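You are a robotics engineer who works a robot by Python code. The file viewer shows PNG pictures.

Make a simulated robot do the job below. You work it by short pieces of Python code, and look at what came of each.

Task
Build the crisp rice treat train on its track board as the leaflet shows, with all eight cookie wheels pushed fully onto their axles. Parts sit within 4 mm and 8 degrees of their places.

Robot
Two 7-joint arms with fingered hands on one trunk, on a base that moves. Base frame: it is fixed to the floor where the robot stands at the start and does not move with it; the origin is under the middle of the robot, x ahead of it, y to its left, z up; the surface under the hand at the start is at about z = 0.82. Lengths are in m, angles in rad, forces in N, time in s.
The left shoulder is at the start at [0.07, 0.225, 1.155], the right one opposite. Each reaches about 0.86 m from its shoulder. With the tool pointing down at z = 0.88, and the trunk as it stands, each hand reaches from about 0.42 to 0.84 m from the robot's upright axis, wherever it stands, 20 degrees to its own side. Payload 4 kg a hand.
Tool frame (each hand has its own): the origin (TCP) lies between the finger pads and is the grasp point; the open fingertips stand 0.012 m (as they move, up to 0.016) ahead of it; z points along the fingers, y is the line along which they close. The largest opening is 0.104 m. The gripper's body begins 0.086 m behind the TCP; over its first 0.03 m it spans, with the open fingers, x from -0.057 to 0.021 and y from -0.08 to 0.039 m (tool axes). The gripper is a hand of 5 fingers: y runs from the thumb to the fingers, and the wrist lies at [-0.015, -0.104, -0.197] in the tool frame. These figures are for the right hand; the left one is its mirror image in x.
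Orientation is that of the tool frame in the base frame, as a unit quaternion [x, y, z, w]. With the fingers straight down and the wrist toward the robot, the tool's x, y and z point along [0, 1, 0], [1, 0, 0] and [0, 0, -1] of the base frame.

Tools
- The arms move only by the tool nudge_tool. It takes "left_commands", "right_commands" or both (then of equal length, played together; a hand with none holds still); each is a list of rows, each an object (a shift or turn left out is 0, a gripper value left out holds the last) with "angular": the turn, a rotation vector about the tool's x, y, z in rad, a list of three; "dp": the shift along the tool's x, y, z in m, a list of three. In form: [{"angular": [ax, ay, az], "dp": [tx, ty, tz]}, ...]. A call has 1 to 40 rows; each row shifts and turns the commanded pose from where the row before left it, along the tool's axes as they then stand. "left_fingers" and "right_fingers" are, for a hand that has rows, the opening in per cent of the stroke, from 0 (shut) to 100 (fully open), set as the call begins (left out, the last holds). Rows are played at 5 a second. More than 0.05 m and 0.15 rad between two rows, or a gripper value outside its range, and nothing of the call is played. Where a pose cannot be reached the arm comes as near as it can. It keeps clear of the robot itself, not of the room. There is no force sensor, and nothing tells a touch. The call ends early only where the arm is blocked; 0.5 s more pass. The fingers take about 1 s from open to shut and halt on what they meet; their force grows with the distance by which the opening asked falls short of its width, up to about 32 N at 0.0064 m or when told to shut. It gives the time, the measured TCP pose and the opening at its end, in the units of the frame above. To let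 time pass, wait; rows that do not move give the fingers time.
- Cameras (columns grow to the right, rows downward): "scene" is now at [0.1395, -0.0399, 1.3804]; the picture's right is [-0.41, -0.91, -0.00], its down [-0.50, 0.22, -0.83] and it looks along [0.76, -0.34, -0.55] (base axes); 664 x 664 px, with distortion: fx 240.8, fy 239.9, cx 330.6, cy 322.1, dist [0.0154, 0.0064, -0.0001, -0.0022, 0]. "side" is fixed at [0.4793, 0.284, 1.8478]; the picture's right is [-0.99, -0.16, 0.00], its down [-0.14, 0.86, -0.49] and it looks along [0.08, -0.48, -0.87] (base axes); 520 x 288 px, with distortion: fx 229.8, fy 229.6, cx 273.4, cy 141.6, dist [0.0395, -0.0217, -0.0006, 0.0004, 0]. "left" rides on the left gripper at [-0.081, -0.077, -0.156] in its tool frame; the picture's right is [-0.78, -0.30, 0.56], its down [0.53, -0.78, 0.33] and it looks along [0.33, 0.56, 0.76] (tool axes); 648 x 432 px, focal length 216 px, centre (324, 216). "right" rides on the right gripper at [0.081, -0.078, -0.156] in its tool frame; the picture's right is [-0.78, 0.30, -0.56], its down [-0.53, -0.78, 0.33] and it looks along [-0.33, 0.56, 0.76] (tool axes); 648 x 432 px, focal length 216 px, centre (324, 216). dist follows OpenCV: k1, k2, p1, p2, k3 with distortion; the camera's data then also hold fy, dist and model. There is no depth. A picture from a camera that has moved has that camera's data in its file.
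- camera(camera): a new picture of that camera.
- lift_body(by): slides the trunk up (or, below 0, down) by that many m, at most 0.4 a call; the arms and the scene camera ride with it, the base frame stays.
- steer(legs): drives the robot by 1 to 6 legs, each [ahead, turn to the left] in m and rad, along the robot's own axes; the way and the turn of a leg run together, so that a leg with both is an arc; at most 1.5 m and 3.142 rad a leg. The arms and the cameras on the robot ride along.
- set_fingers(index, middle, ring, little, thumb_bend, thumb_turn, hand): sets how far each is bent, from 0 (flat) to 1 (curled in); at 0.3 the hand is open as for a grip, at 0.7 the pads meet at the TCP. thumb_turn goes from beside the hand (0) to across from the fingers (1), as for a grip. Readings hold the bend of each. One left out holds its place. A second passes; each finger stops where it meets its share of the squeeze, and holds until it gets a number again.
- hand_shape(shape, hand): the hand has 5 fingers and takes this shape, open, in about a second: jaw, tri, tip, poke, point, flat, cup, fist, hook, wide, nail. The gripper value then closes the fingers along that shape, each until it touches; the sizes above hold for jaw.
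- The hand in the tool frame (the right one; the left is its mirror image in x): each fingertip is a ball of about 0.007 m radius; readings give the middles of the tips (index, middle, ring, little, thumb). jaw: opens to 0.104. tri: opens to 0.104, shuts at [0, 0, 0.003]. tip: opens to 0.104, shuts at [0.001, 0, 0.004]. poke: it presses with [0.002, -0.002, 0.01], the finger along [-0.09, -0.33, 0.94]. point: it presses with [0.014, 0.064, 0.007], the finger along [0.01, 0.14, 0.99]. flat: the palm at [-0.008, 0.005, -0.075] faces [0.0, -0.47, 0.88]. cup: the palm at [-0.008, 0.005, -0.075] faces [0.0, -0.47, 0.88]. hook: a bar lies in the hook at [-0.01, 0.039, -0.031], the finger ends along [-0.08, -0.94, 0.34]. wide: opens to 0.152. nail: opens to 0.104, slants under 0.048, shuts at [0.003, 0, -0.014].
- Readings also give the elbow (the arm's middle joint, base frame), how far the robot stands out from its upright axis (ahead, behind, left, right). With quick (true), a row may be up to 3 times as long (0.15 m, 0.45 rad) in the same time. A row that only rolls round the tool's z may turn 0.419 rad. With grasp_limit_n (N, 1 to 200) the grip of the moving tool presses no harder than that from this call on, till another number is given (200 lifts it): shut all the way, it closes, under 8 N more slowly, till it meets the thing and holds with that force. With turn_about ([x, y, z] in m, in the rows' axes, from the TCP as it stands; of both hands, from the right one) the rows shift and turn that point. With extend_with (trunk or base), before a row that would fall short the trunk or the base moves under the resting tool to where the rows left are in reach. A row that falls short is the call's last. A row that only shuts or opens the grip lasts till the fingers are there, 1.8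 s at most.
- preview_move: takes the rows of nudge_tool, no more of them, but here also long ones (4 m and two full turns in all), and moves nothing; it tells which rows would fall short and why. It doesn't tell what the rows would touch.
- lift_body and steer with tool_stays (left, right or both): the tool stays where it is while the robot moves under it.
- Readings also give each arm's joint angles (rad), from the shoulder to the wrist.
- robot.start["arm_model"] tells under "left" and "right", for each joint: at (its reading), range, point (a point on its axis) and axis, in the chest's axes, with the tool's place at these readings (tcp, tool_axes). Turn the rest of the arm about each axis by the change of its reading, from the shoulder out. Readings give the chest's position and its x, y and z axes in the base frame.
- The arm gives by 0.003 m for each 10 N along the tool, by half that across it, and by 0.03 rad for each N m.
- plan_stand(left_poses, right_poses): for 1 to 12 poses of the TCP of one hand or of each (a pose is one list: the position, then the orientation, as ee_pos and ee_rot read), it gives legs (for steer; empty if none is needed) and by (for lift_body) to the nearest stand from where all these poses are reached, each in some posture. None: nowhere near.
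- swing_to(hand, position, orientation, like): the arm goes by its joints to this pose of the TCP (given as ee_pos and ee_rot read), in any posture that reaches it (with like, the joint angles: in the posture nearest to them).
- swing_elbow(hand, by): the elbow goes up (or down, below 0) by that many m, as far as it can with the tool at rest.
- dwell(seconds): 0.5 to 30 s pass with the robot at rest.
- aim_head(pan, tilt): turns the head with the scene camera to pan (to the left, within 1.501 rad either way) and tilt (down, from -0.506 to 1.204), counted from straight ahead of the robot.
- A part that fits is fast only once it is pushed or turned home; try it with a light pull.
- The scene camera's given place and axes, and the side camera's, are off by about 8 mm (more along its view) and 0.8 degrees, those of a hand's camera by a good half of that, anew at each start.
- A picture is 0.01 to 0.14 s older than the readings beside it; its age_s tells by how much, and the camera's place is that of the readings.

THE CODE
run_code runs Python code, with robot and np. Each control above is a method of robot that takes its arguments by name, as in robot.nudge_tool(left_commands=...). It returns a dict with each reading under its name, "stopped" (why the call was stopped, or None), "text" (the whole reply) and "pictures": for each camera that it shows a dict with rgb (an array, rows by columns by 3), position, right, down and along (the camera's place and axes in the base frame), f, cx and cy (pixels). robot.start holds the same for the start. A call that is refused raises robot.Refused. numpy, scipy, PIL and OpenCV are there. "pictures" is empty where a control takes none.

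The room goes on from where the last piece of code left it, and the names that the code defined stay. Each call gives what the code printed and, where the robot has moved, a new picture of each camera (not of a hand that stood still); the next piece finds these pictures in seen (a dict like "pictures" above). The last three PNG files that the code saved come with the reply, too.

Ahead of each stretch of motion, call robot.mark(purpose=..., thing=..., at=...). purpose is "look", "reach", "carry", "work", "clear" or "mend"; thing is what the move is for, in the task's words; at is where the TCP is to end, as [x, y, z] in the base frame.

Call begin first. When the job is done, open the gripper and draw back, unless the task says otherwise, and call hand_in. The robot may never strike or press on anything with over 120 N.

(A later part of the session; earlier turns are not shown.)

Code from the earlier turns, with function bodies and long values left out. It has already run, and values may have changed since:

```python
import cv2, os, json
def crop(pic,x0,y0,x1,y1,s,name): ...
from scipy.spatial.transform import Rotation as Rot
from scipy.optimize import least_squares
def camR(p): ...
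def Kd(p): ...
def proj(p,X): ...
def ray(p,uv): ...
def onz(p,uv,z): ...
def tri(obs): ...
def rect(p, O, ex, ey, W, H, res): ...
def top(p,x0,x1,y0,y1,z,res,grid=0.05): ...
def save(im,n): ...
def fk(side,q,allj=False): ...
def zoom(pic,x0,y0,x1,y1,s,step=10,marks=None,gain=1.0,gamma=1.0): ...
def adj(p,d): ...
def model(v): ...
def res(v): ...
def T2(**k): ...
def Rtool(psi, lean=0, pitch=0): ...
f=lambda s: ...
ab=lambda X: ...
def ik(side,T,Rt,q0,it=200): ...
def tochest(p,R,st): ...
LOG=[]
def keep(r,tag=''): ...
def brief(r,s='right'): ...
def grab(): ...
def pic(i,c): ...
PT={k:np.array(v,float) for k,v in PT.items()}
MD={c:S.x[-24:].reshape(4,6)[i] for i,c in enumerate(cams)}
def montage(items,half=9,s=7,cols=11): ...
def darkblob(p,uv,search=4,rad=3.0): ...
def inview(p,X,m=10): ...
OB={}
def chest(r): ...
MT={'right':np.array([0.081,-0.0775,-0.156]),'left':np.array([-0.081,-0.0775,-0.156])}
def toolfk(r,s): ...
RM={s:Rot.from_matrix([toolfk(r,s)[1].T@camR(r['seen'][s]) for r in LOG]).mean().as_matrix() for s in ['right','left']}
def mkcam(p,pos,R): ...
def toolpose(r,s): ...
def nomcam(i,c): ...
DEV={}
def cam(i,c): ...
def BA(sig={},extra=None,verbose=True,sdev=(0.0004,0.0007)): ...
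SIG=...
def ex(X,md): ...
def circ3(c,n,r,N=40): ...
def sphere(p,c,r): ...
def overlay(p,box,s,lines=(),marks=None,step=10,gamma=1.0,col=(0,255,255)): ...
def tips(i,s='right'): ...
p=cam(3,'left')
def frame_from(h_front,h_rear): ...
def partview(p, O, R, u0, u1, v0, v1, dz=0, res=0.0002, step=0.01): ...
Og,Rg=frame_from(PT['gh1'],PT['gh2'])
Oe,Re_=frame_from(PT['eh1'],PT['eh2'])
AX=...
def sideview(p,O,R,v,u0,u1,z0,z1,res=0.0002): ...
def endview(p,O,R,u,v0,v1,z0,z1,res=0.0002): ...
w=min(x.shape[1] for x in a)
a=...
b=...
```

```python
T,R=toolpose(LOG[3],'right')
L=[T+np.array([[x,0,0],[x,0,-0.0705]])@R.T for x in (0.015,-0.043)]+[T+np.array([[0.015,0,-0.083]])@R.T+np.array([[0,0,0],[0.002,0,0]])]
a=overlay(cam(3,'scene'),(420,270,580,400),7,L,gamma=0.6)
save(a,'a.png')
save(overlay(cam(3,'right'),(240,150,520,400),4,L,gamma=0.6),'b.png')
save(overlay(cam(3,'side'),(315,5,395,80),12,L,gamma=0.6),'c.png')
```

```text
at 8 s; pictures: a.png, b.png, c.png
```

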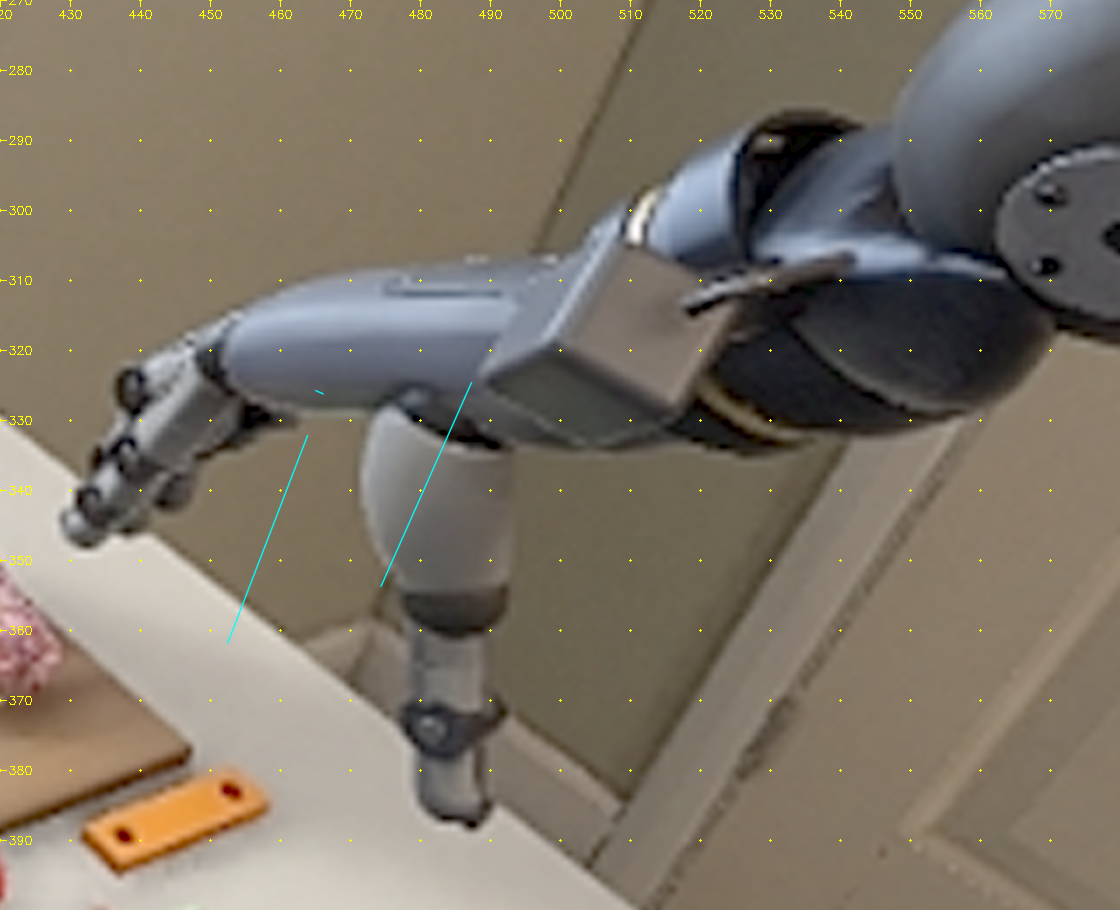

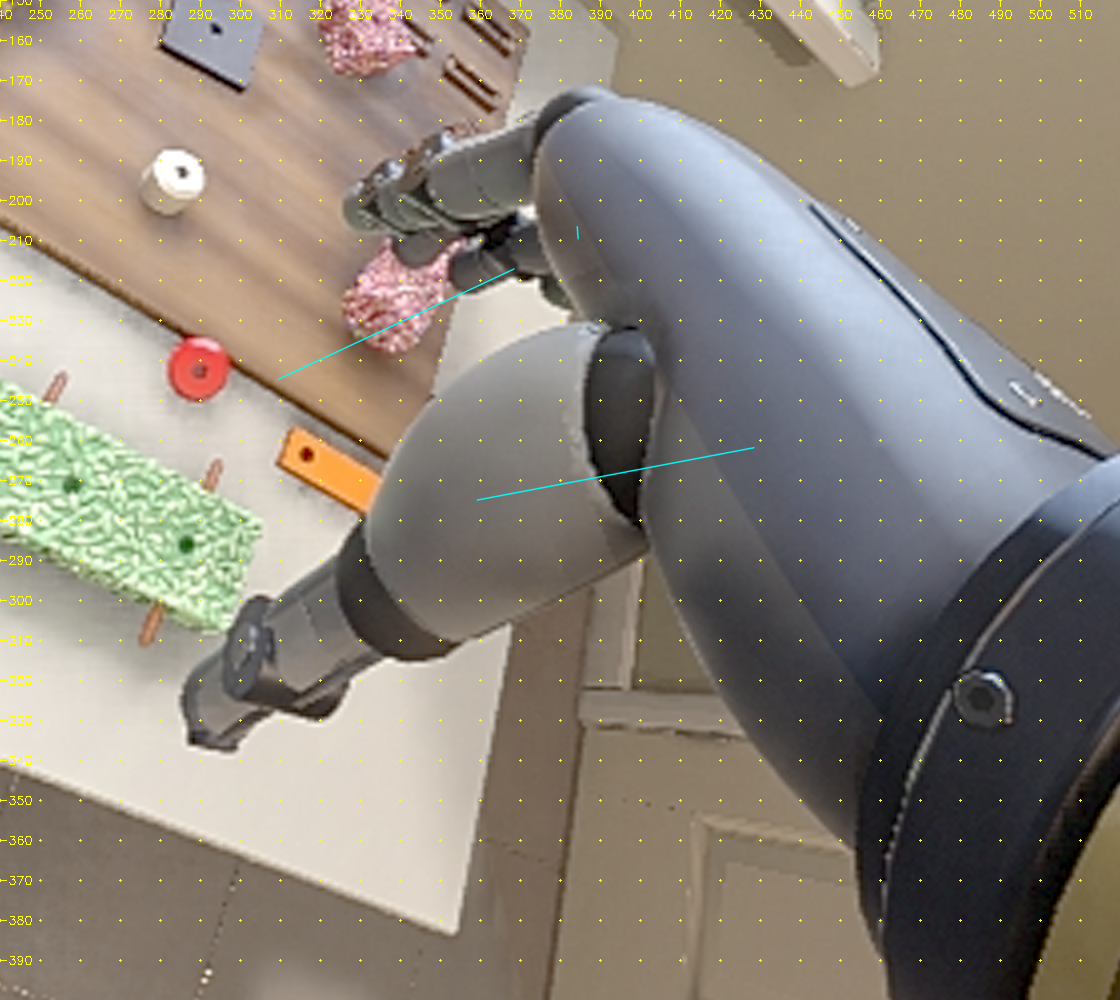

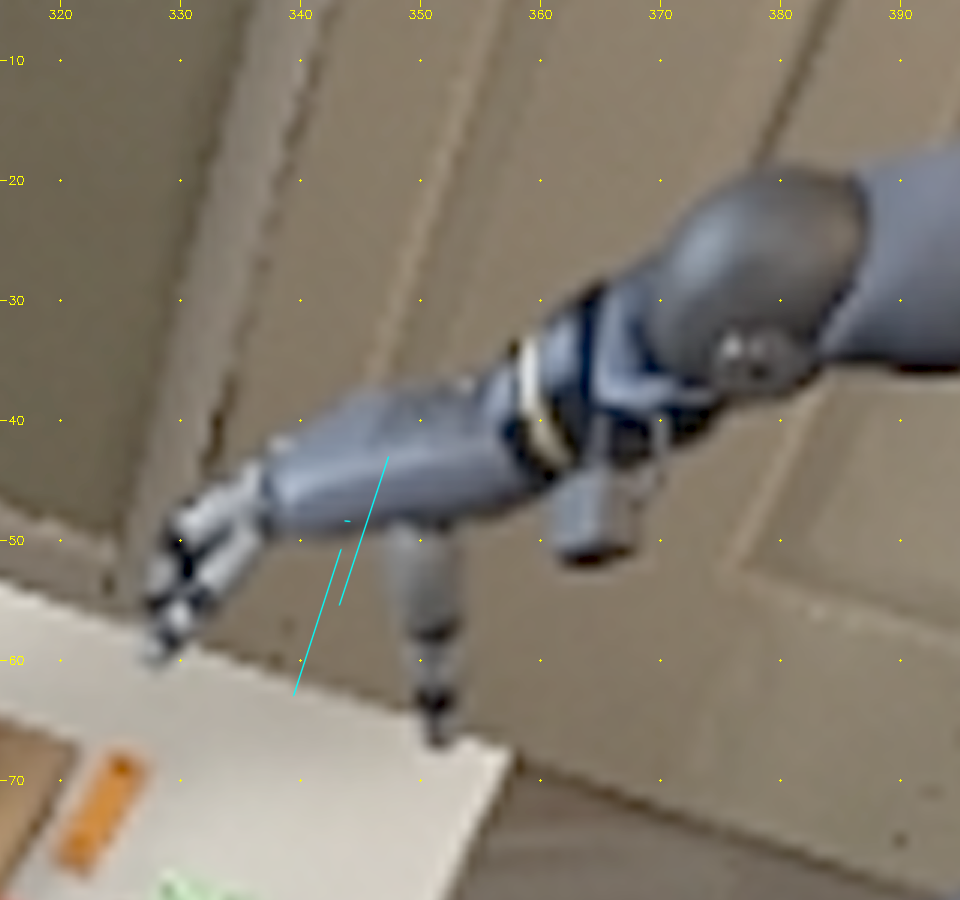

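```python
from scipy.spatial.transform import Slerp
def basepose(r):
    c,Rc=chest(r); h=np.arctan2(Rc[1,0],Rc[0,0]); return np.array([c[0],c[1],0]),Rot.from_euler('z',h).as_matrix()
def last(): return LOG[-1]
CMD={}
def resetcmd(s,exactR=None):
    b,Rb=basepose(last()); T,R=toolfk(last(),s); CMD[s]=(Rb.T@(T-b),Rb.T@R if exactR is None else exactR)
CMD['right']=(np.array([0.3521,-0.4023,1.063]),Rtool(0)); CMD['left']=(np.array([0.6098,-0.0313,1.1191]),Rtool(0))
def cmdpose(s='right'):
    b,Rb=basepose(last()); return b+Rb@CMD[s][0],Rb@CMD[s][1]
def path(start,wps,v=0.22,w=0.65,blend=0.03,ease=2,nmin=1,n=None):
    # smooth path through waypoints [(p,R)], returns poses at the row rate
    Ps=[np.array(start[0])]+[np.array(p,float) for p,_ in wps]; Rs=Rot.from_matrix([start[1]]+[R for _,R in wps])
    dur=[max(np.linalg.norm(Ps[i+1]-Ps[i])/v,(Rs[i].inv()*Rs[i+1]).magnitude()/w,1e-3) for i in range(len(wps))]
    tk=np.r_[0,np.cumsum(dur)]; Tt=tk[-1]; sl=Slerp(tk,Rs)
    N=max(nmin,int(np.ceil(Tt/0.2))+(ease if Tt>0.3 else 0)) if n is None else n
    vel=np.ones(N)
    for i in range(min(ease,N//2)): vel[i]*= (i+1)/(ease+1); vel[N-1-i]*=(i+1)/(ease+1)
    ts=np.cumsum(vel)/vel.sum()*Tt; out=[]
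    Pa=np.array(Ps)
    for t in ts:
        t=min(t,Tt); h=min(blend/v,t,Tt-t); tt=t+h*np.linspace(-1,1,9)
        out.append((np.array([np.interp(tt,tk,Pa[:,k]).mean() for k in range(3)]),sl(np.clip(tt,0,Tt)).mean().as_matrix()))
    return out
def rows_from(start,poses):
    p,R=start; rows=[]
    for p2,R2 in poses:
        rows.append({'dp':[float(x) for x in R.T@(p2-p)],'angular':[float(x) for x in Rot.from_matrix(R.T@R2).as_rotvec()]}); p,R=p2,R2
    return rows
def plan(right=None,left=None,**k):
    A={s:w for s,w in (('right',right),('left',left)) if w is not None}
    n=k.pop('n',None) or max(len(path(cmdpose(s),w,**k)) for s,w in A.items())
    return {s:path(cmdpose(s),w,n=n,**k) for s,w in A.items()}
def preview(right=None,left=None,**k):
    pl=plan(right,left,**k); r=robot.preview_move(**{s+'_commands':rows_from(cmdpose(s),p) for s,p in pl.items()}); print(len(list(pl.values())[0]),'rows:',r['text']); return r
def report(r,s):
    T,R=toolfk(r,s); c,Rc=cmdpose(s); Re=Rot.from_quat(r[s+'_ee_rot']).as_matrix()
    print(r['tag'],s,'t',r['clock'],'fk',T,'fk-cmd',np.round((T-c)*1e3,1),'ee-cmd',np.round((r[s+'_ee_pos']-c)*1e3,1),'rot fk',np.round(Rot.from_matrix(R@Rc.T).as_rotvec()*1e3,1),'ee',np.round(Rot.from_matrix(Re@Rc.T).as_rotvec()*1e3,1),'w',r[s+'_width'],'\n   q',r[s+'_joint angles'],'elbow',r[s+'_elbow'],'chest z',r['chest position'][2])
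def go(tag,right=None,left=None,fingers=None,lf=None,limit=None,hold=0,**k):
    pl=plan(right,left,**k); args={}
    for s,p in pl.items():
        args[s+'_commands']=rows_from(cmdpose(s),p)+[{'dp':[0,0,0]}]*hold
    if fingers is not None: args['right_fingers']=fingers
    if lf is not None: args['left_fingers']=lf
    if limit is not None: args['grasp_limit_n']=limit
    b,Rb=basepose(last())
    r=keep(robot.nudge_tool(**args),tag)
    for s,p in pl.items(): CMD[s]=(Rb.T@(p[-1][0]-b),Rb.T@p[-1][1])
    r['seen']=dict(r['pictures']); r['cmd']={s:cmdpose(s) for s in CMD}
    for s in pl: report(r,s)
    return r
ZT=0.818
gpos=Og+Rg@[-0.015,0,0]; psig=np.degrees(np.arctan2(Rg[1,0],Rg[0,0]))-90
print(gpos,psig)
r=preview(right=[(gpos+[0,0,.06],Rtool(psig)),(gpos,Rtool(psig))])
```

```text
[ 0.3078 -0.661   0.8461] -17.90905607213884
7 rows: every row is in reach
right fingertips at the last pose, as now bent (base frame): [[0.365, -0.673, 0.843], [0.361, -0.69, 0.842], [0.355, -0.706, 0.846], [0.349, -0.719, 0.865], [0.252, -0.643, 0.844]]
at 8 s; pictures: scene, side
```

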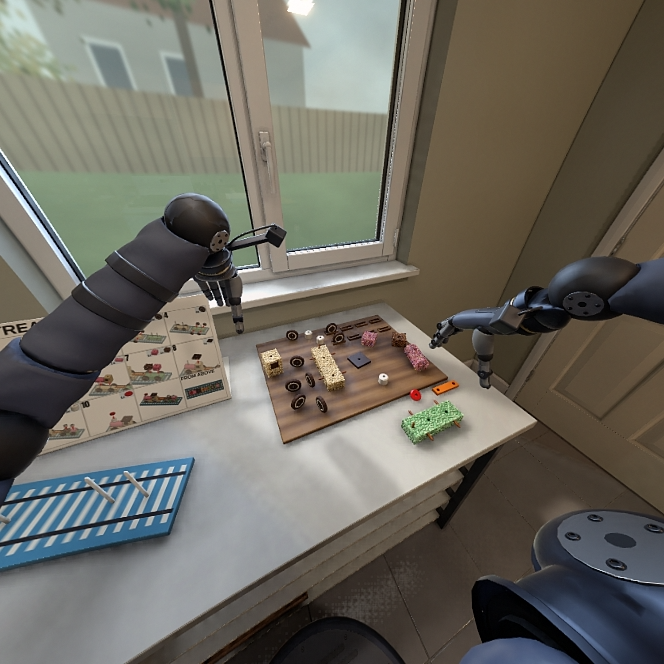

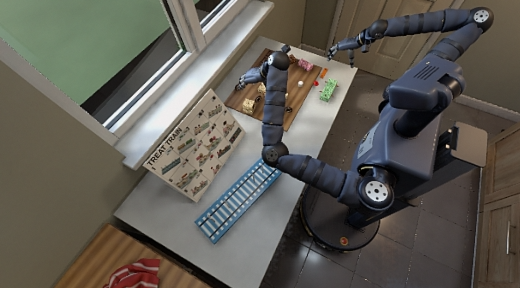

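```python
robot.mark(purpose='reach',thing='green wagon chassis',at=[float(x) for x in gpos])
r=go('g_hover',right=[(gpos+[0,0,.05],Rtool(psig))],fingers=70)
print(r['right_fingertips'],r['right_bend'])
p=cam(-1,'right')
save(overlay(p,(200,170,420,380),6,[sphere(p,c,.007) for c in tips(len(LOG)-1)],marks=[PT['gh1'],PT['gh2'],PT['red'],PT['m3']],gamma=0.8),'a.png')
```

```text
g_hover right t 10.2 fk [ 0.3099 -0.6606  0.8986] fk-cmd [2.2 0.3 2.4] ee-cmd [1.4 0.9 1.8] rot fk [-0.4 -0.3  3.1] ee [0. 0. 4.] w 0.0754 
   q [0.508, 1.976, -0.986, 2.316, 0.939, -0.503, 0.939] elbow [-0.0559, -0.6667, 1.2604] chest z 1.1543
[[0.0065, 0.0432, 0.0045], [-0.0113, 0.0435, 0.0042], [-0.0268, 0.0453, 0.0002], [-0.0414, 0.0445, -0.0131], [-0.0005, -0.0435, 0.0031]] [0.42, 0.42, 0.42, 0.43, 0.41, 0.99]
Traceback (most recent call last):
  File "code26", line 5, in <module>
    p=cam(-1,'right')
  File "code20", line 16, in cam
    i=i%len(LOG); return adj(adj(nomcam(i,c),MD[c]),DEV.get((i,c),np.zeros(6)))
                                 ~~~~~~^^^^^
  File "code20", line 11, in nomcam
    p=pic(i,c)
  File "code17", line 3, in pic
    def pic(i,c): return LOG[i]['seen'][c]
                         ~~~~~~~~~~~~~~^^^
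KeyError: 'right'
at 10 s; pictures: scene, right, side
```

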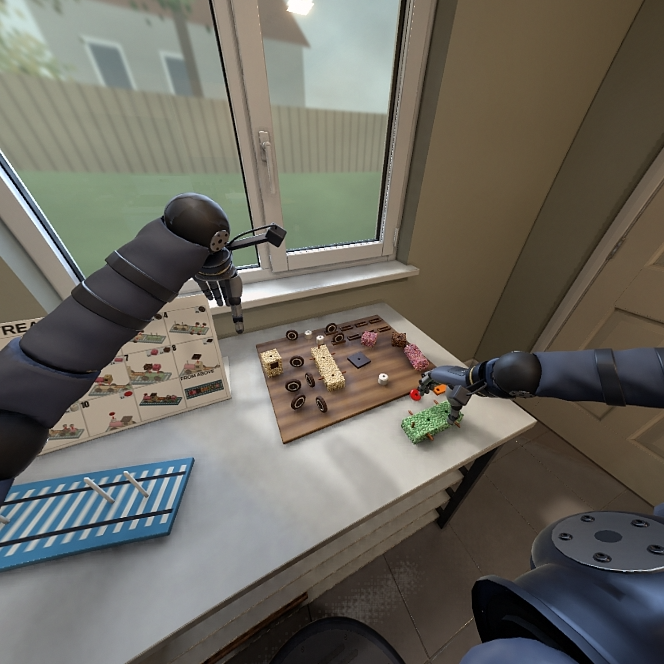

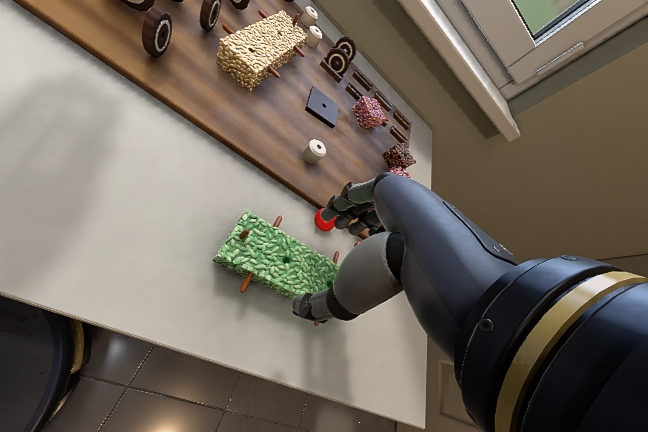

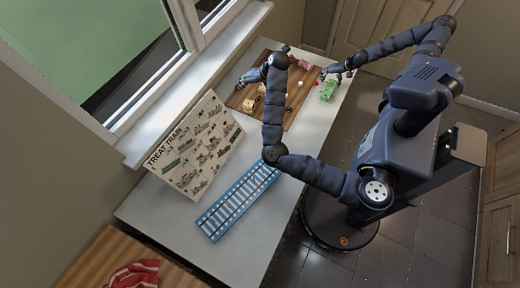

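```python
def snap(*cs,tag='snap'):
    out=None;S_={}
    for c in cs or ('right',):
        out=robot.camera(camera=c); S_.update(out['pictures'])
    if 'right_joint angles' not in out: print('no readings',out.keys()); out={**last(),**out}
    out['seen']=S_; keep(out,tag); out['cmd']={s:cmdpose(s) for s in CMD}; return len(LOG)-1
i=snap('right'); print(i,LOG[i]['text'][:300]); report(LOG[i],'right')
p=cam(i,'right')
save(overlay(p,(200,170,420,380),6,[sphere(p,c,.007) for c in tips(i)],marks=[PT['gh1'],PT['gh2'],PT['red'],PT['m3']],gamma=0.8),'a.png')
```

```text
no readings dict_keys(['stopped', 'text', 'taken', 'pictures'])
5 taken
snap right t 10.2 fk [ 0.3099 -0.6606  0.8986] fk-cmd [2.2 0.3 2.4] ee-cmd [1.4 0.9 1.8] rot fk [-0.4 -0.3  3.1] ee [0. 0. 4.] w 0.0754 
   q [0.508, 1.976, -0.986, 2.316, 0.939, -0.503, 0.939] elbow [-0.0559, -0.6667, 1.2604] chest z 1.1543
at 10 s; pictures: a.png
```

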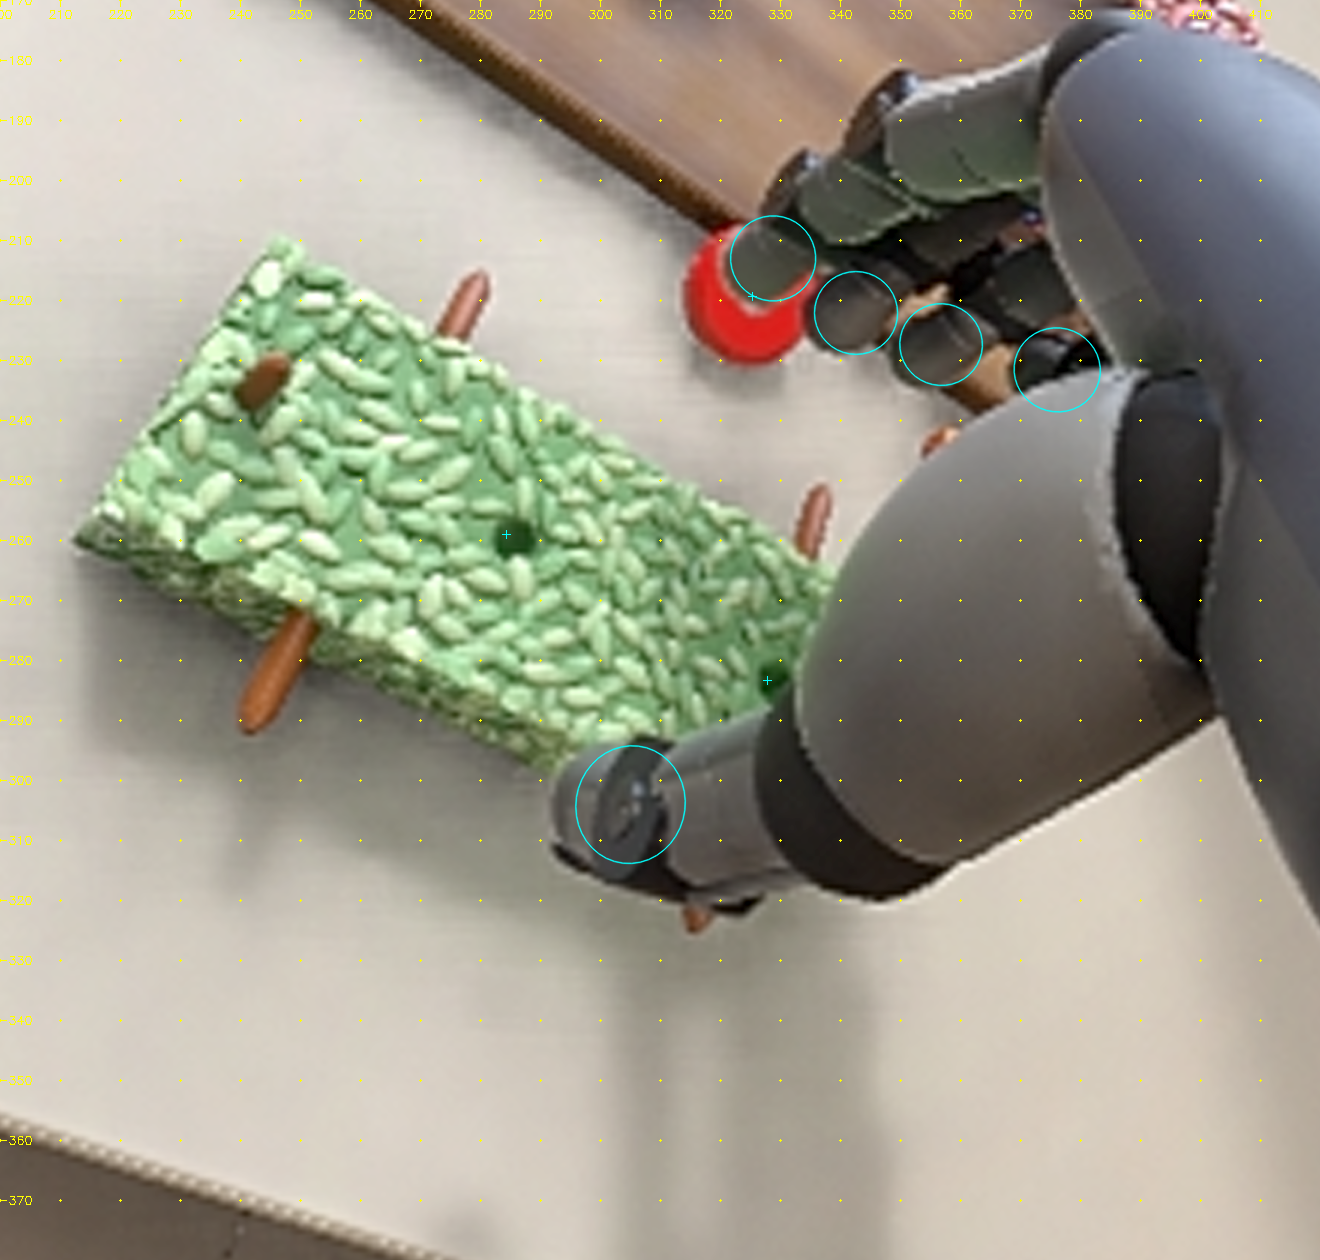

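```python
def camtool(i,s):
    p=pic(i,s); R=camR(p)@RM[s].T; return p['position']-R@MT[s],R
c,Rc=cmdpose()
for nm,(T,R) in dict(fk=toolfk(LOG[i],'right'),cam=camtool(i,'right')).items(): print(nm,(T-c)*1e3,Rot.from_matrix(R@Rc.T).as_rotvec()*1e3)
p=seen['right']; print(p['position'],pic(i,'right')['position'],np.abs(p['rgb'].astype(int)-pic(i,'right')['rgb']).mean())
r=keep(robot.dwell(seconds=0.5),'dwell'); report(r,'right'); i=snap('right')
T,R=camtool(i,'right');print((T-c)*1e3,Rot.from_matrix(R@Rc.T).as_rotvec()*1e3)
g=lambda p:cv2.cvtColor(p['rgb'],cv2.COLOR_RGB2GRAY).astype(np.float32)
print(cv2.phaseCorrelate(g(p)[200:290,210:290].copy(),g(pic(i,'right'))[200:290,210:290].copy()))
```

```text
fk [2.1638 0.2807 2.445 ] [-0.4214 -0.2721  3.1166]
cam [ 1.8605 -0.8885  1.0366] [1.0145 2.3371 4.4727]
[ 0.2608 -0.5612  1.0534] [ 0.2608 -0.5612  1.0534] 15.833690557841793
dwell right t 10.7 fk [ 0.3096 -0.6603  0.8981] fk-cmd [1.9 0.6 1.9] ee-cmd [1.2 1.  1.6] rot fk [ 1.4 -0.1  3.4] ee [1.6 1.2 4. ] w 0.0754 
   q [0.508, 1.976, -0.988, 2.316, 0.939, -0.501, 0.939] elbow [-0.0559, -0.6667, 1.2604] chest z 1.1543
no readings dict_keys(['stopped', 'text', 'taken', 'pictures'])
[ 1.7395 -0.8095  0.948 ] [1.7345 2.6711 3.7927]
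((0.1641990424101465, -0.1568442035327351), 0.9744715224372016)
at 11 s; pictures: scene, side
```

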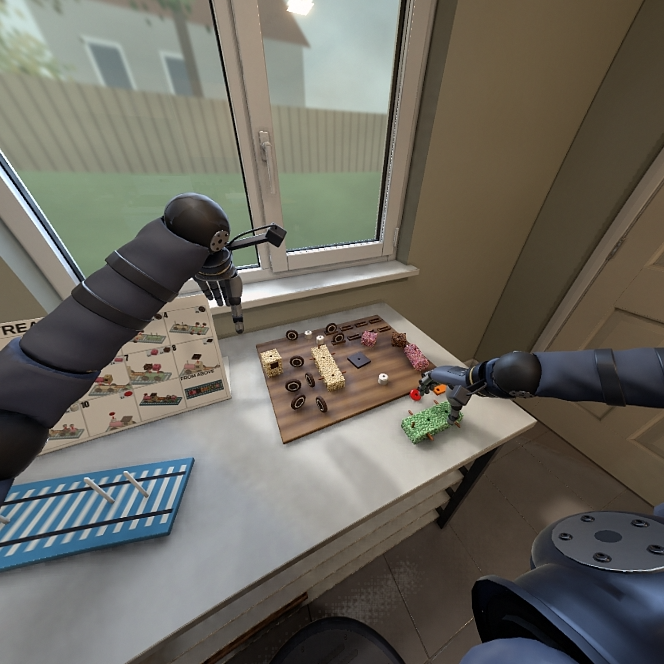

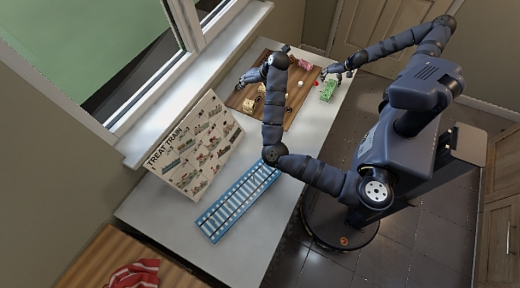

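```python
def snap(*cs,tag=None):
    # pictures at rest, stored with the last readings
    S_={}
    for c in cs or ('right',): S_.update(robot.camera(camera=c)['pictures'])
    LOG[-1].setdefault('seen',{}).update(S_); return len(LOG)-1
for k,d in AX.items():
    PT[k]=tri([(cam(*v),uv) for v,uv in d.items()])[0]; SIG[k]=0.5
    for v,uv in d.items(): OB[(*v,k)]=np.array(uv,float)
for k,uv in dict(gaFn=(241,292.3),gaFf=(280.7,215),gaRf=(337.3,250.7),gaRn=(315.3,325.3),gpeg=(247.6,229.6)).items(): OB[(5,'right',k)]=np.array(uv,float)
for k,uv in dict(eaRl=(246.7,95.3),eaRr=(279.3,123.3),eaFl=(221,115),eaFr=(259.5,145.3),epeg=(273.8,95.6)).items(): OB[(3,'right',k)]=np.array(uv,float)
def addholes(i,c,ks,show=None):
    p=cam(i,c);it=[]
    for k in ks:
        uv=proj(p,PT[k])[0]; rad=np.linalg.norm(proj(p,PT[k]+[.004,0,0])[0]-uv)*.5+np.linalg.norm(proj(p,PT[k]+[0,.004,0])[0]-uv)*.5
        b=darkblob(p,uv,2,max(rad*1.1,1.5)); OB[(i,c,k)]=b; it.append((k,p,b)); print(k,np.round(b-uv,2),end='; ')
    print()
    if show: save(montage(it,cols=len(it)),show)
addholes(5,'right',['gh1','m3','roof','eh1','eh2','m1','m2'],'a.png')
cv=BA(SIG,ex)
for k in ['gh1','gh2','eh1','eh2','FR','t3']: print(k,PT[k],cv[k])
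print(DEV[(5,'right')])
```

```text
gh1 [1.92 0.34]; m3 [1.32 0.6 ]; roof [1.08 0.82]; eh1 [1.92 1.16]; eh2 [1.36 0.71]; m1 [1.53 0.11]; m2 [1.24 0.45]; 
cost 80.2039469144969 n 242 rms 0.30920643053549085
scene [-0.0017  0.0006 -0.0046 -0.0077  0.     -0.0009] [0.001  0.0018 0.0013 0.0015 0.0013 0.001 ]
right [-0.0007  0.0021  0.0003 -0.0005 -0.0014  0.0042] [0.0012 0.001  0.0018 0.0012 0.0015 0.0013]
left [ 0.0006 -0.0037  0.0021  0.0032 -0.0071 -0.0003] [0.0013 0.0012 0.0019 0.0019 0.0017 0.0014]
side [ 0.0001  0.0015 -0.013  -0.0071  0.0013  0.0032] [0.0035 0.0034 0.0033 0.0027 0.0029 0.0028]
outliers [((2, 'left', 'gpeg'), [-1.8, 0.9]), ((2, 'left', 'eaFr'), [1.5, -1.5]), ((3, 'left', 'FR'), [-1.7, 1.4]), ((3, 'right', 'cNL'), [-1.6, 0.9])]
gh1 [ 0.3127 -0.6472  0.8463] [0.001  0.001  0.0023]
gh2 [ 0.2948 -0.7025  0.8461] [0.0011 0.0011 0.0023]
eh1 [ 0.5714 -0.559   0.8589] [0.0012 0.0011 0.0022]
eh2 [ 0.6482 -0.5874  0.8591] [0.0014 0.0012 0.0023]
FR [ 0.6109 -0.182   0.8322] [0.0013 0.0011 0.0024]
t3 [ 0.5909 -0.0952  0.9306] [0.0012 0.001  0.0024]
[-0.0007 -0.     -0.0003  0.     -0.0007 -0.0005]
at 11 s; pictures: a.png
```

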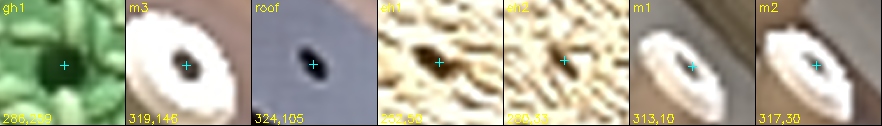

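```python
def err(s='right'):
    T,R=toolfk(last(),s); c,Rc=cmdpose(s); return T-c,R@Rc.T
def comp(p,R,s='right'):
    e,E=err(s); return (np.array(p)-e,E.T@R)
def grip(tag,val,limit=None,s='right'):
    a={s+'_commands':[{'dp':[0,0,0]}],s+'_fingers':val}
    if limit: a['grasp_limit_n']=limit
    r=keep(robot.nudge_tool(**a),tag); r['seen']={}; r['cmd']={s_:cmdpose(s_) for s_ in CMD}; report(r,s); print('   tips',r[s+'_fingertips'],r[s+'_bend']); return r
Og,Rg=frame_from(PT['gh1'],PT['gh2']); psig=np.degrees(np.arctan2(Rg[1,0],Rg[0,0]))-90
gpos=Og+Rg@[-0.015,0,-0.003]
r=go('g_down',right=[comp(gpos,Rtool(psig))],v=0.1); i0=snap('right')
r=grip('g_close',41,limit=18); i1=snap('right')
p=cam(i1,'right')
save(np.hstack([overlay(cam(j,'right'),(220,170,400,340),4.2,[sphere(cam(j,'right'),c,.007) for c in tips(j)],marks=[PT[k] for k in ['gh1','gh2','gaFn','gaFf','gpeg','gaRf']],gamma=0.8) for j in (i0,i1)]),'a.png')
```

```text
g_down right t 12.1 fk [ 0.3071 -0.6622  0.842 ] fk-cmd [ 1.  -0.2  0.6] ee-cmd [ 0.2  0.1 -0.3] rot fk [ 3.9 -1.  -2. ] ee [4.6 2.2 0.3] w 0.0754 
   q [0.55, 1.848, -1.169, 2.258, 0.648, -0.496, 1.108] elbow [-0.0462, -0.6842, 1.222] chest z 1.1543
g_close right t 13.4 fk [ 0.307  -0.662   0.8413] fk-cmd [ 0.7  0.1 -0. ] ee-cmd [ 0.  -0.2 -0.8] rot fk [ 3.6 -0.5 -1.3] ee [3.  1.1 0.3] w 0.0461 
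   q [0.55, 1.847, -1.171, 2.258, 0.644, -0.496, 1.11] elbow [-0.045, -0.6838, 1.2217] chest z 1.1543
   tips [[0.0062, 0.0285, 0.0045], [-0.01, 0.0284, 0.0031], [-0.0282, 0.0272, 0.0], [-0.0425, 0.0353, -0.0117], [0.0009, -0.0327, 0.0031]] [0.53, 0.54, 0.55, 0.5, 0.53, 1.0]
at 13 s; pictures: scene, right, side, a.png
```

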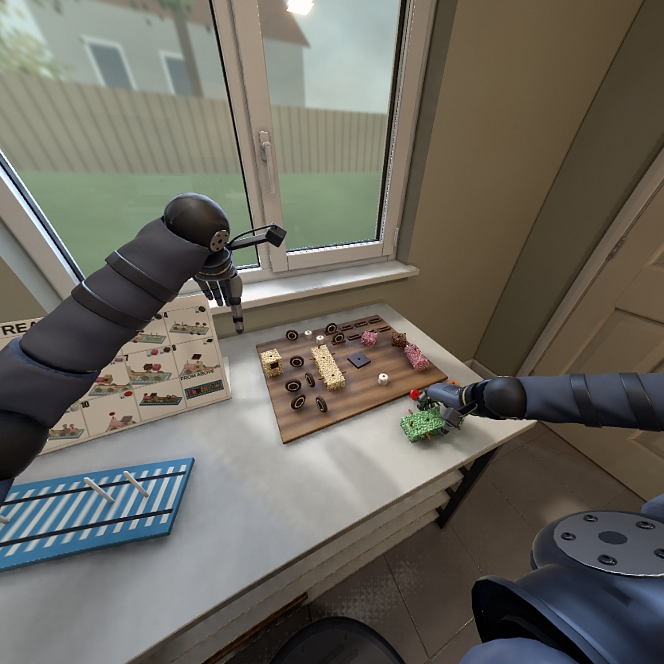

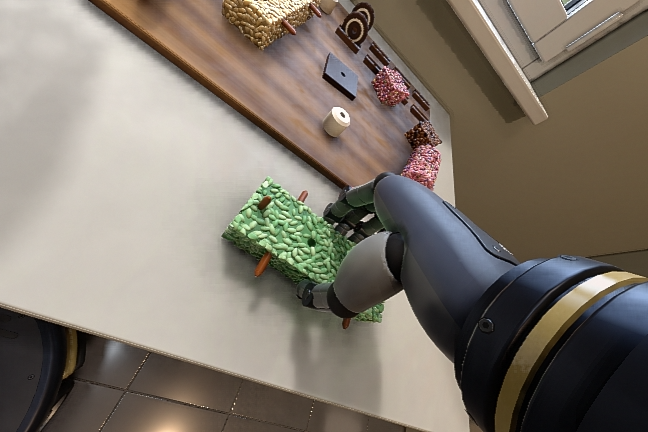

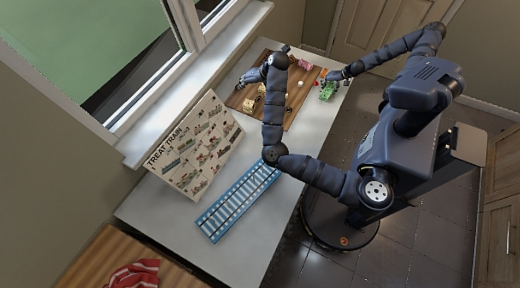

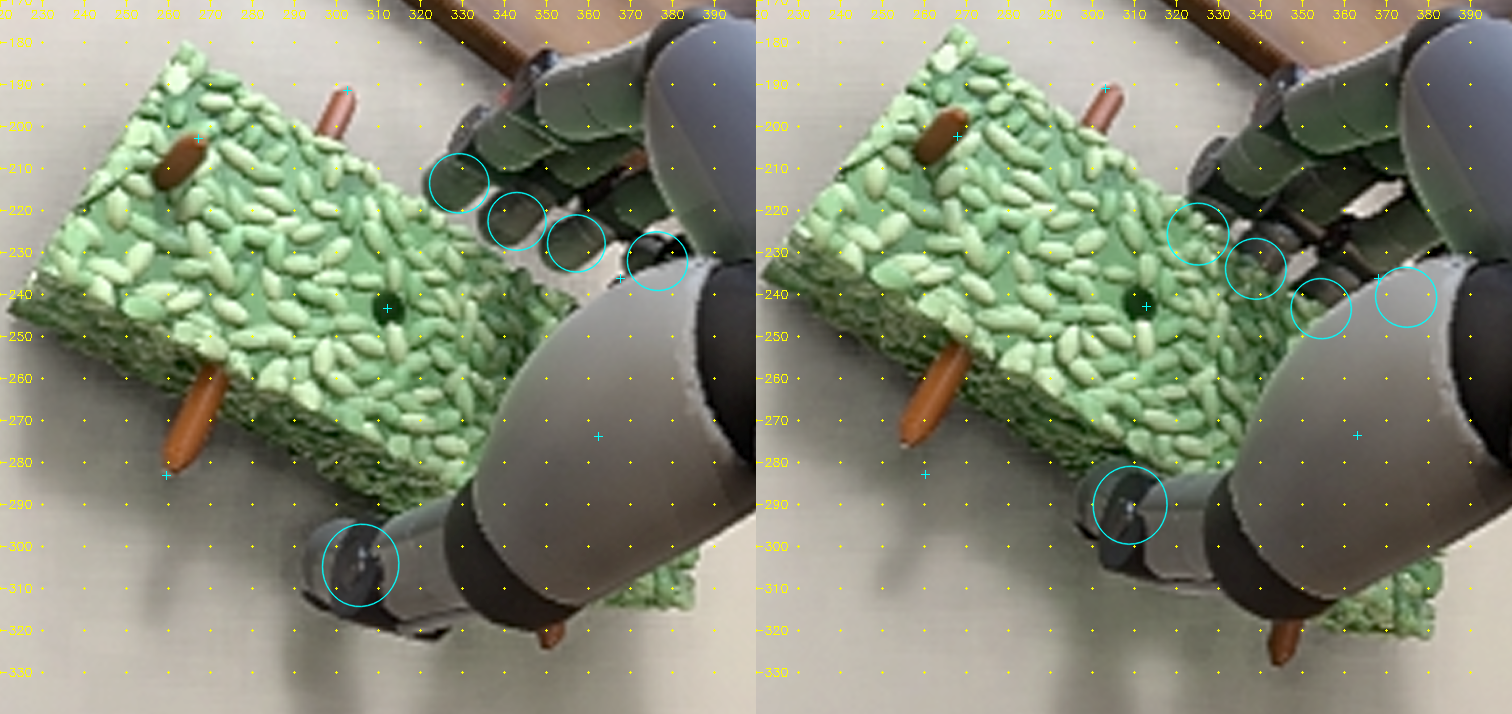

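```python
from scipy.ndimage import map_coordinates
def feat(p,s1=0.7,s2=4):
    g=cv2.cvtColor(p['rgb'],cv2.COLOR_RGB2GRAY).astype(np.float32); g=np.log(g+12)
    a=cv2.GaussianBlur(g,(0,0),s1)-cv2.GaussianBlur(g,(0,0),s2)
    return a/(np.sqrt(cv2.GaussianBlur(a*a,(0,0),6))+0.02)
def samp(F,uv,order=1): return map_coordinates(F,[uv[:,1],uv[:,0]],order=order,mode='nearest')
def pert(pose,d): O,R=pose; return O+R@d[:3],R@Rot.from_rotvec(d[3:]).as_matrix()
def W_(pose,X): return pose[0]+np.atleast_2d(X)@pose[1].T
def grid(u,v,z,st=0.001):
    ax=[np.arange(a[0],a[1]+1e-9,st) if np.ndim(a) else np.array([a]) for a in (u,v,z)]
    return np.stack(np.meshgrid(*ax),-1).reshape(-1,3)
def pnp(obs,pose,prior=(0.01,0.2)):
    # obs: list of (cam, X local, uv, sigma)
    f=lambda d:np.r_[np.concatenate([(proj(p,W_(pert(pose,d),X))[0]-uv)/s for p,X,uv,s in obs]),d/np.repeat(prior,3)]
    s=least_squares(f,np.zeros(6),x_scale=0.01); print('pnp res',np.round(s.fun[:-6],1),'sd',np.round(np.sqrt(np.diag(np.linalg.inv(s.jac.T@s.jac)))*1e3,1)); return pert(pose,s.x)
def dense(pref,poseref,pnew,pose,X,pts=(),scales=(1.5,0.7),wt=0.3):
    for s1 in scales:
        a=samp(feat(pref,s1),proj(pref,W_(poseref,X))); F=feat(pnew,s1)
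        def f(d):
            q=pert(pose,d); e=samp(F,proj(pnew,W_(q,X)))-a; e=e/np.sqrt(1+(e/0.7)**2)
            return np.r_[e*wt,np.concatenate([(proj(p,W_(q,Xp))[0]-uv)/s for p,Xp,uv,s in pts]+[[]]),d/np.repeat([.01,.2],3)]
        s=least_squares(f,np.zeros(6),x_scale=[.001]*3+[.02]*3,diff_step=None,jac=lambda d:np.stack([(f(d+h)-f(d-h))/(2*h.sum()) for h in np.diag([1e-4]*3+[2e-3]*3)],1)); pose=pert(pose,s.x)
    b=samp(F,proj(pnew,W_(pose,X))); print('ncc %.3f'%np.corrcoef(a,b)[0,1],'sd',np.round(np.sqrt(np.diag(np.linalg.inv(s.jac.T@s.jac)))*1e3,2)); return pose
def inhand(i,pose,s='right'):
    # pose of a thing in the tool frame as the (picture-corrected) camera sees it
    p=cam(i,s); T,R=toolpose(LOG[i],s); q=adj(mkcam(p,T+R@MT[s],R@RM[s]),MD[s])
    Rc=camR(p); Rq=camR(q); O=q['position']+Rq@(Rc.T@(pose[0]-p['position'])); Rp=Rq@Rc.T@pose[1]
    return R.T@(O-T),R.T@Rp
def box(u0,u1,v0,v1,z0,z1):
    c=[[u0,v0],[u1,v0],[u1,v1],[u0,v1],[u0,v0]]
    return [np.array([[a,b,z] for a,b in c]) for z in (z0,z1)]+[np.array([[a,b,z0],[a,b,z1]]) for a,b in c[:4]]
def show(pose,nm=''): print(nm,pose[0],'ypr',np.round(Rot.from_matrix(pose[1]).as_euler('ZYX',degrees=True),2))
GL=box(-.09,.06,-.025,.025,-.028,0)+[np.array([[u,-.044,-.005],[u,.044,-.005]]) for u in(.025,-.0585)]+[np.array([[.05,0,0],[.05,0,.017]])]+[circ3([u,0,0],[0,0,1],.004) for u in (0,-.058)]
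save(np.hstack([zoom(pic(j,'right'),220,170,400,340,4.2*1.0) for j in (i0,i1)]),'c.png')
save(zoom(pic(i1,'right'),220,170,400,340,8),'a.png')
for k in ['gaFn','gaFf','gaRn','gaRf','gpeg','gh2']: print(k,Rg.T@(PT[k]-Og))
```

```text
gaFn [ 0.0245  0.0452 -0.0053]
gaFf [ 0.0252 -0.0435 -0.0051]
gaRn [-0.0597  0.0442 -0.0054]
gaRf [-0.0587 -0.0435 -0.0049]
gpeg [0.0499 0.0009 0.0181]
gh2 [-0.0582 -0.     -0.0002]
at 13 s; pictures: c.png, a.png
```

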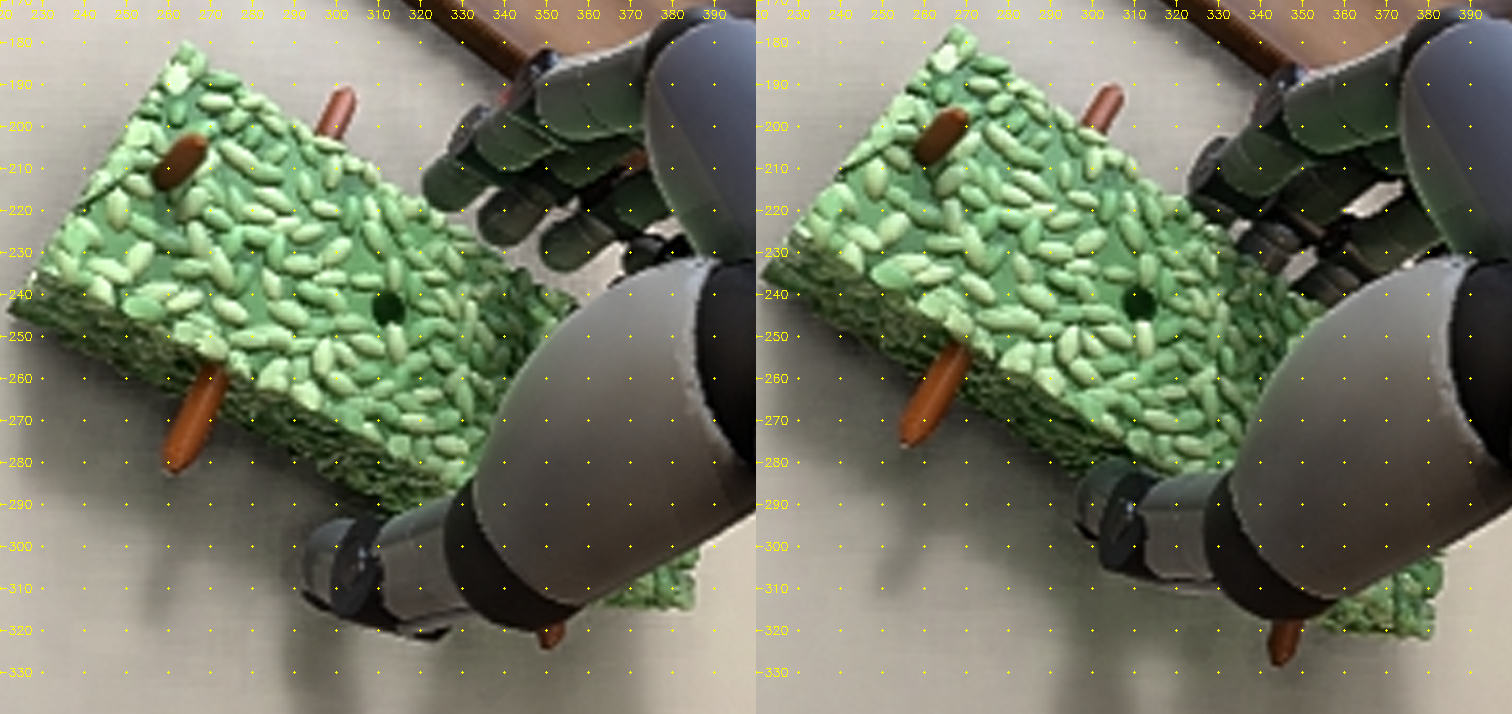

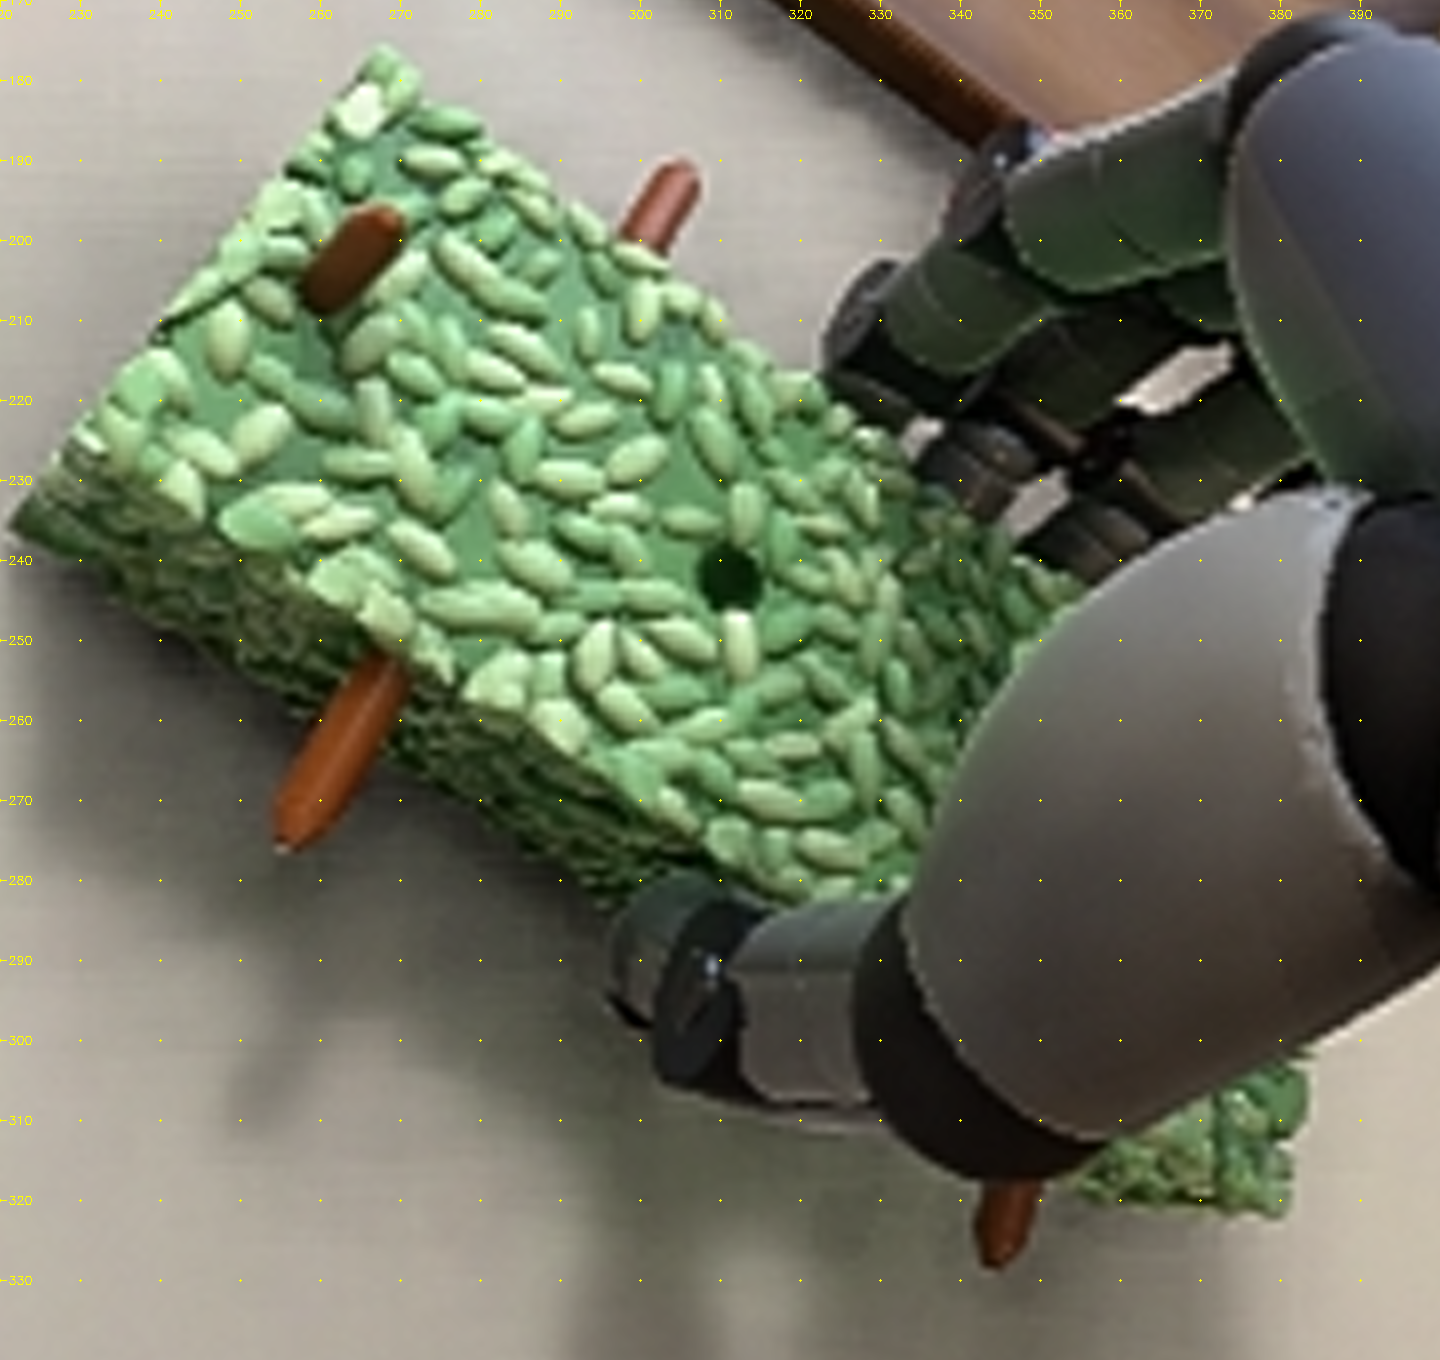

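```python
for k,uv in dict(gaFn=(261,282.4),gaFf=(302.6,190.5),gaRn=(351.4,324.3),gpeg=(267.9,202.6)).items(): OB[(i0,'right',k)]=np.array(uv,float)
addholes(i0,'right',['gh1','m3','roof'])
cv=BA(SIG,ex)
Og,Rg=frame_from(PT['gh1'],PT['gh2']); G0=(Og,Rg); GLoc={k:Rg.T@(PT[k]-Og) for k in ['gaFn','gaFf','gaRn','gaRf','gpeg','gh2','gh1']}; print(GLoc)
DEV[(i1,'right')]=DEV[(i0,'right')]
p0,p1=cam(i0,'right'),cam(i1,'right')
pts=[(p1,GLoc[k],np.array(uv)+(proj(p0,PT[k])[0]-OB[(i0,'right',k)]),0.4) for k,uv in dict(gaFn=(255.6,276.3),gaFf=(306,190),gaRn=(344,328.6),gpeg=(269,196.3),gh1=darkblob(p1,(311.2,242.3),1,4)).items()]
G1=pnp(pts,G0); show(G0,'before'); show(G1,'after')
XG=np.vstack([grid((-.022,.042),(-.021,.021),.0007),grid((.042,.058),(.006,.022),.0007)])
G1=dense(p0,G0,p1,G1,XG,pts); show(G1,'dense'); show(inhand(i1,G1),'in hand'); show(inhand(i0,G0),'in hand before')
gi0,gi1=i0,i1
save(overlay(p1,(210,160,400,340),6,[W_(G1,l) for l in GL]),'a.png')
print(W_(G1,[[.06,.025,-.028],[.06,-.025,-.028],[-.09,.025,-.028],[-.09,-.025,-.028]]))
```

```text
gh1 [ 0.48 -0.22]; m3 [ 0.46 -0.31]; roof [ 0.33 -0.14]; 
cost 84.46209392671206 n 249 rms 0.31316018464797185
scene [-0.0017  0.0005 -0.0049 -0.0075  0.     -0.0009] [0.001  0.0018 0.0012 0.0015 0.0013 0.001 ]
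right [-0.001   0.0023 -0.     -0.0001 -0.0007  0.0043] [0.0012 0.001  0.0018 0.0011 0.0013 0.0012]
left [ 0.0005 -0.0036  0.0017  0.0034 -0.0072 -0.0003] [0.0013 0.0012 0.0019 0.0019 0.0017 0.0014]
side [ 0.0002  0.0015 -0.0132 -0.007   0.0014  0.0033] [0.0035 0.0034 0.0033 0.0027 0.0029 0.0028]
outliers [((2, 'left', 'gpeg'), [-1.7, 1.0]), ((2, 'left', 'eaFr'), [1.5, -1.5]), ((3, 'left', 'FR'), [-1.7, 1.4]), ((3, 'right', 'cNL'), [-1.7, 0.8])]
{'gaFn': array([ 0.0244,  0.045 , -0.0052]), 'gaFf': array([ 0.0252, -0.0437, -0.0053]), 'gaRn': array([-0.0597,  0.0442, -0.0048]), 'gaRf': array([-0.0588, -0.0435, -0.0049]), 'gpeg': array([0.0499, 0.0009, 0.0181]), 'gh2': array([-0.0582, -0.    , -0.0001]), 'gh1': array([0., 0., 0.])}
pnp res [-0.4 -0.6 -0.3 -0.6  0.5  0.2  0.5  0.7 -0.3  0.2] sd [0.2 0.3 0.5 8.1 8.3 4. ]
before [ 0.3125 -0.647   0.8467] ypr [72.16  0.    0.  ]
after [ 0.3126 -0.645   0.8468] ypr [67.16 -0.67 -0.51]
ncc 0.947 sd [0.16 0.23 0.4  6.91 7.18 3.49]
dense [ 0.3127 -0.645   0.8468] ypr [67.17 -0.57 -0.44]
in hand [ 0.0178  0.0004 -0.0056] ypr [  4.66   0.44 179.53]
in hand before [ 0.016   0.0006 -0.0049] ypr [ -0.37  -0.16 180.  ]
[[ 0.3133 -0.5798  0.8192]
 [ 0.3594 -0.5992  0.8195]
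 [ 0.2551 -0.7181  0.8177]
 [ 0.3012 -0.7375  0.818 ]]
at 13 s; pictures: a.png
```

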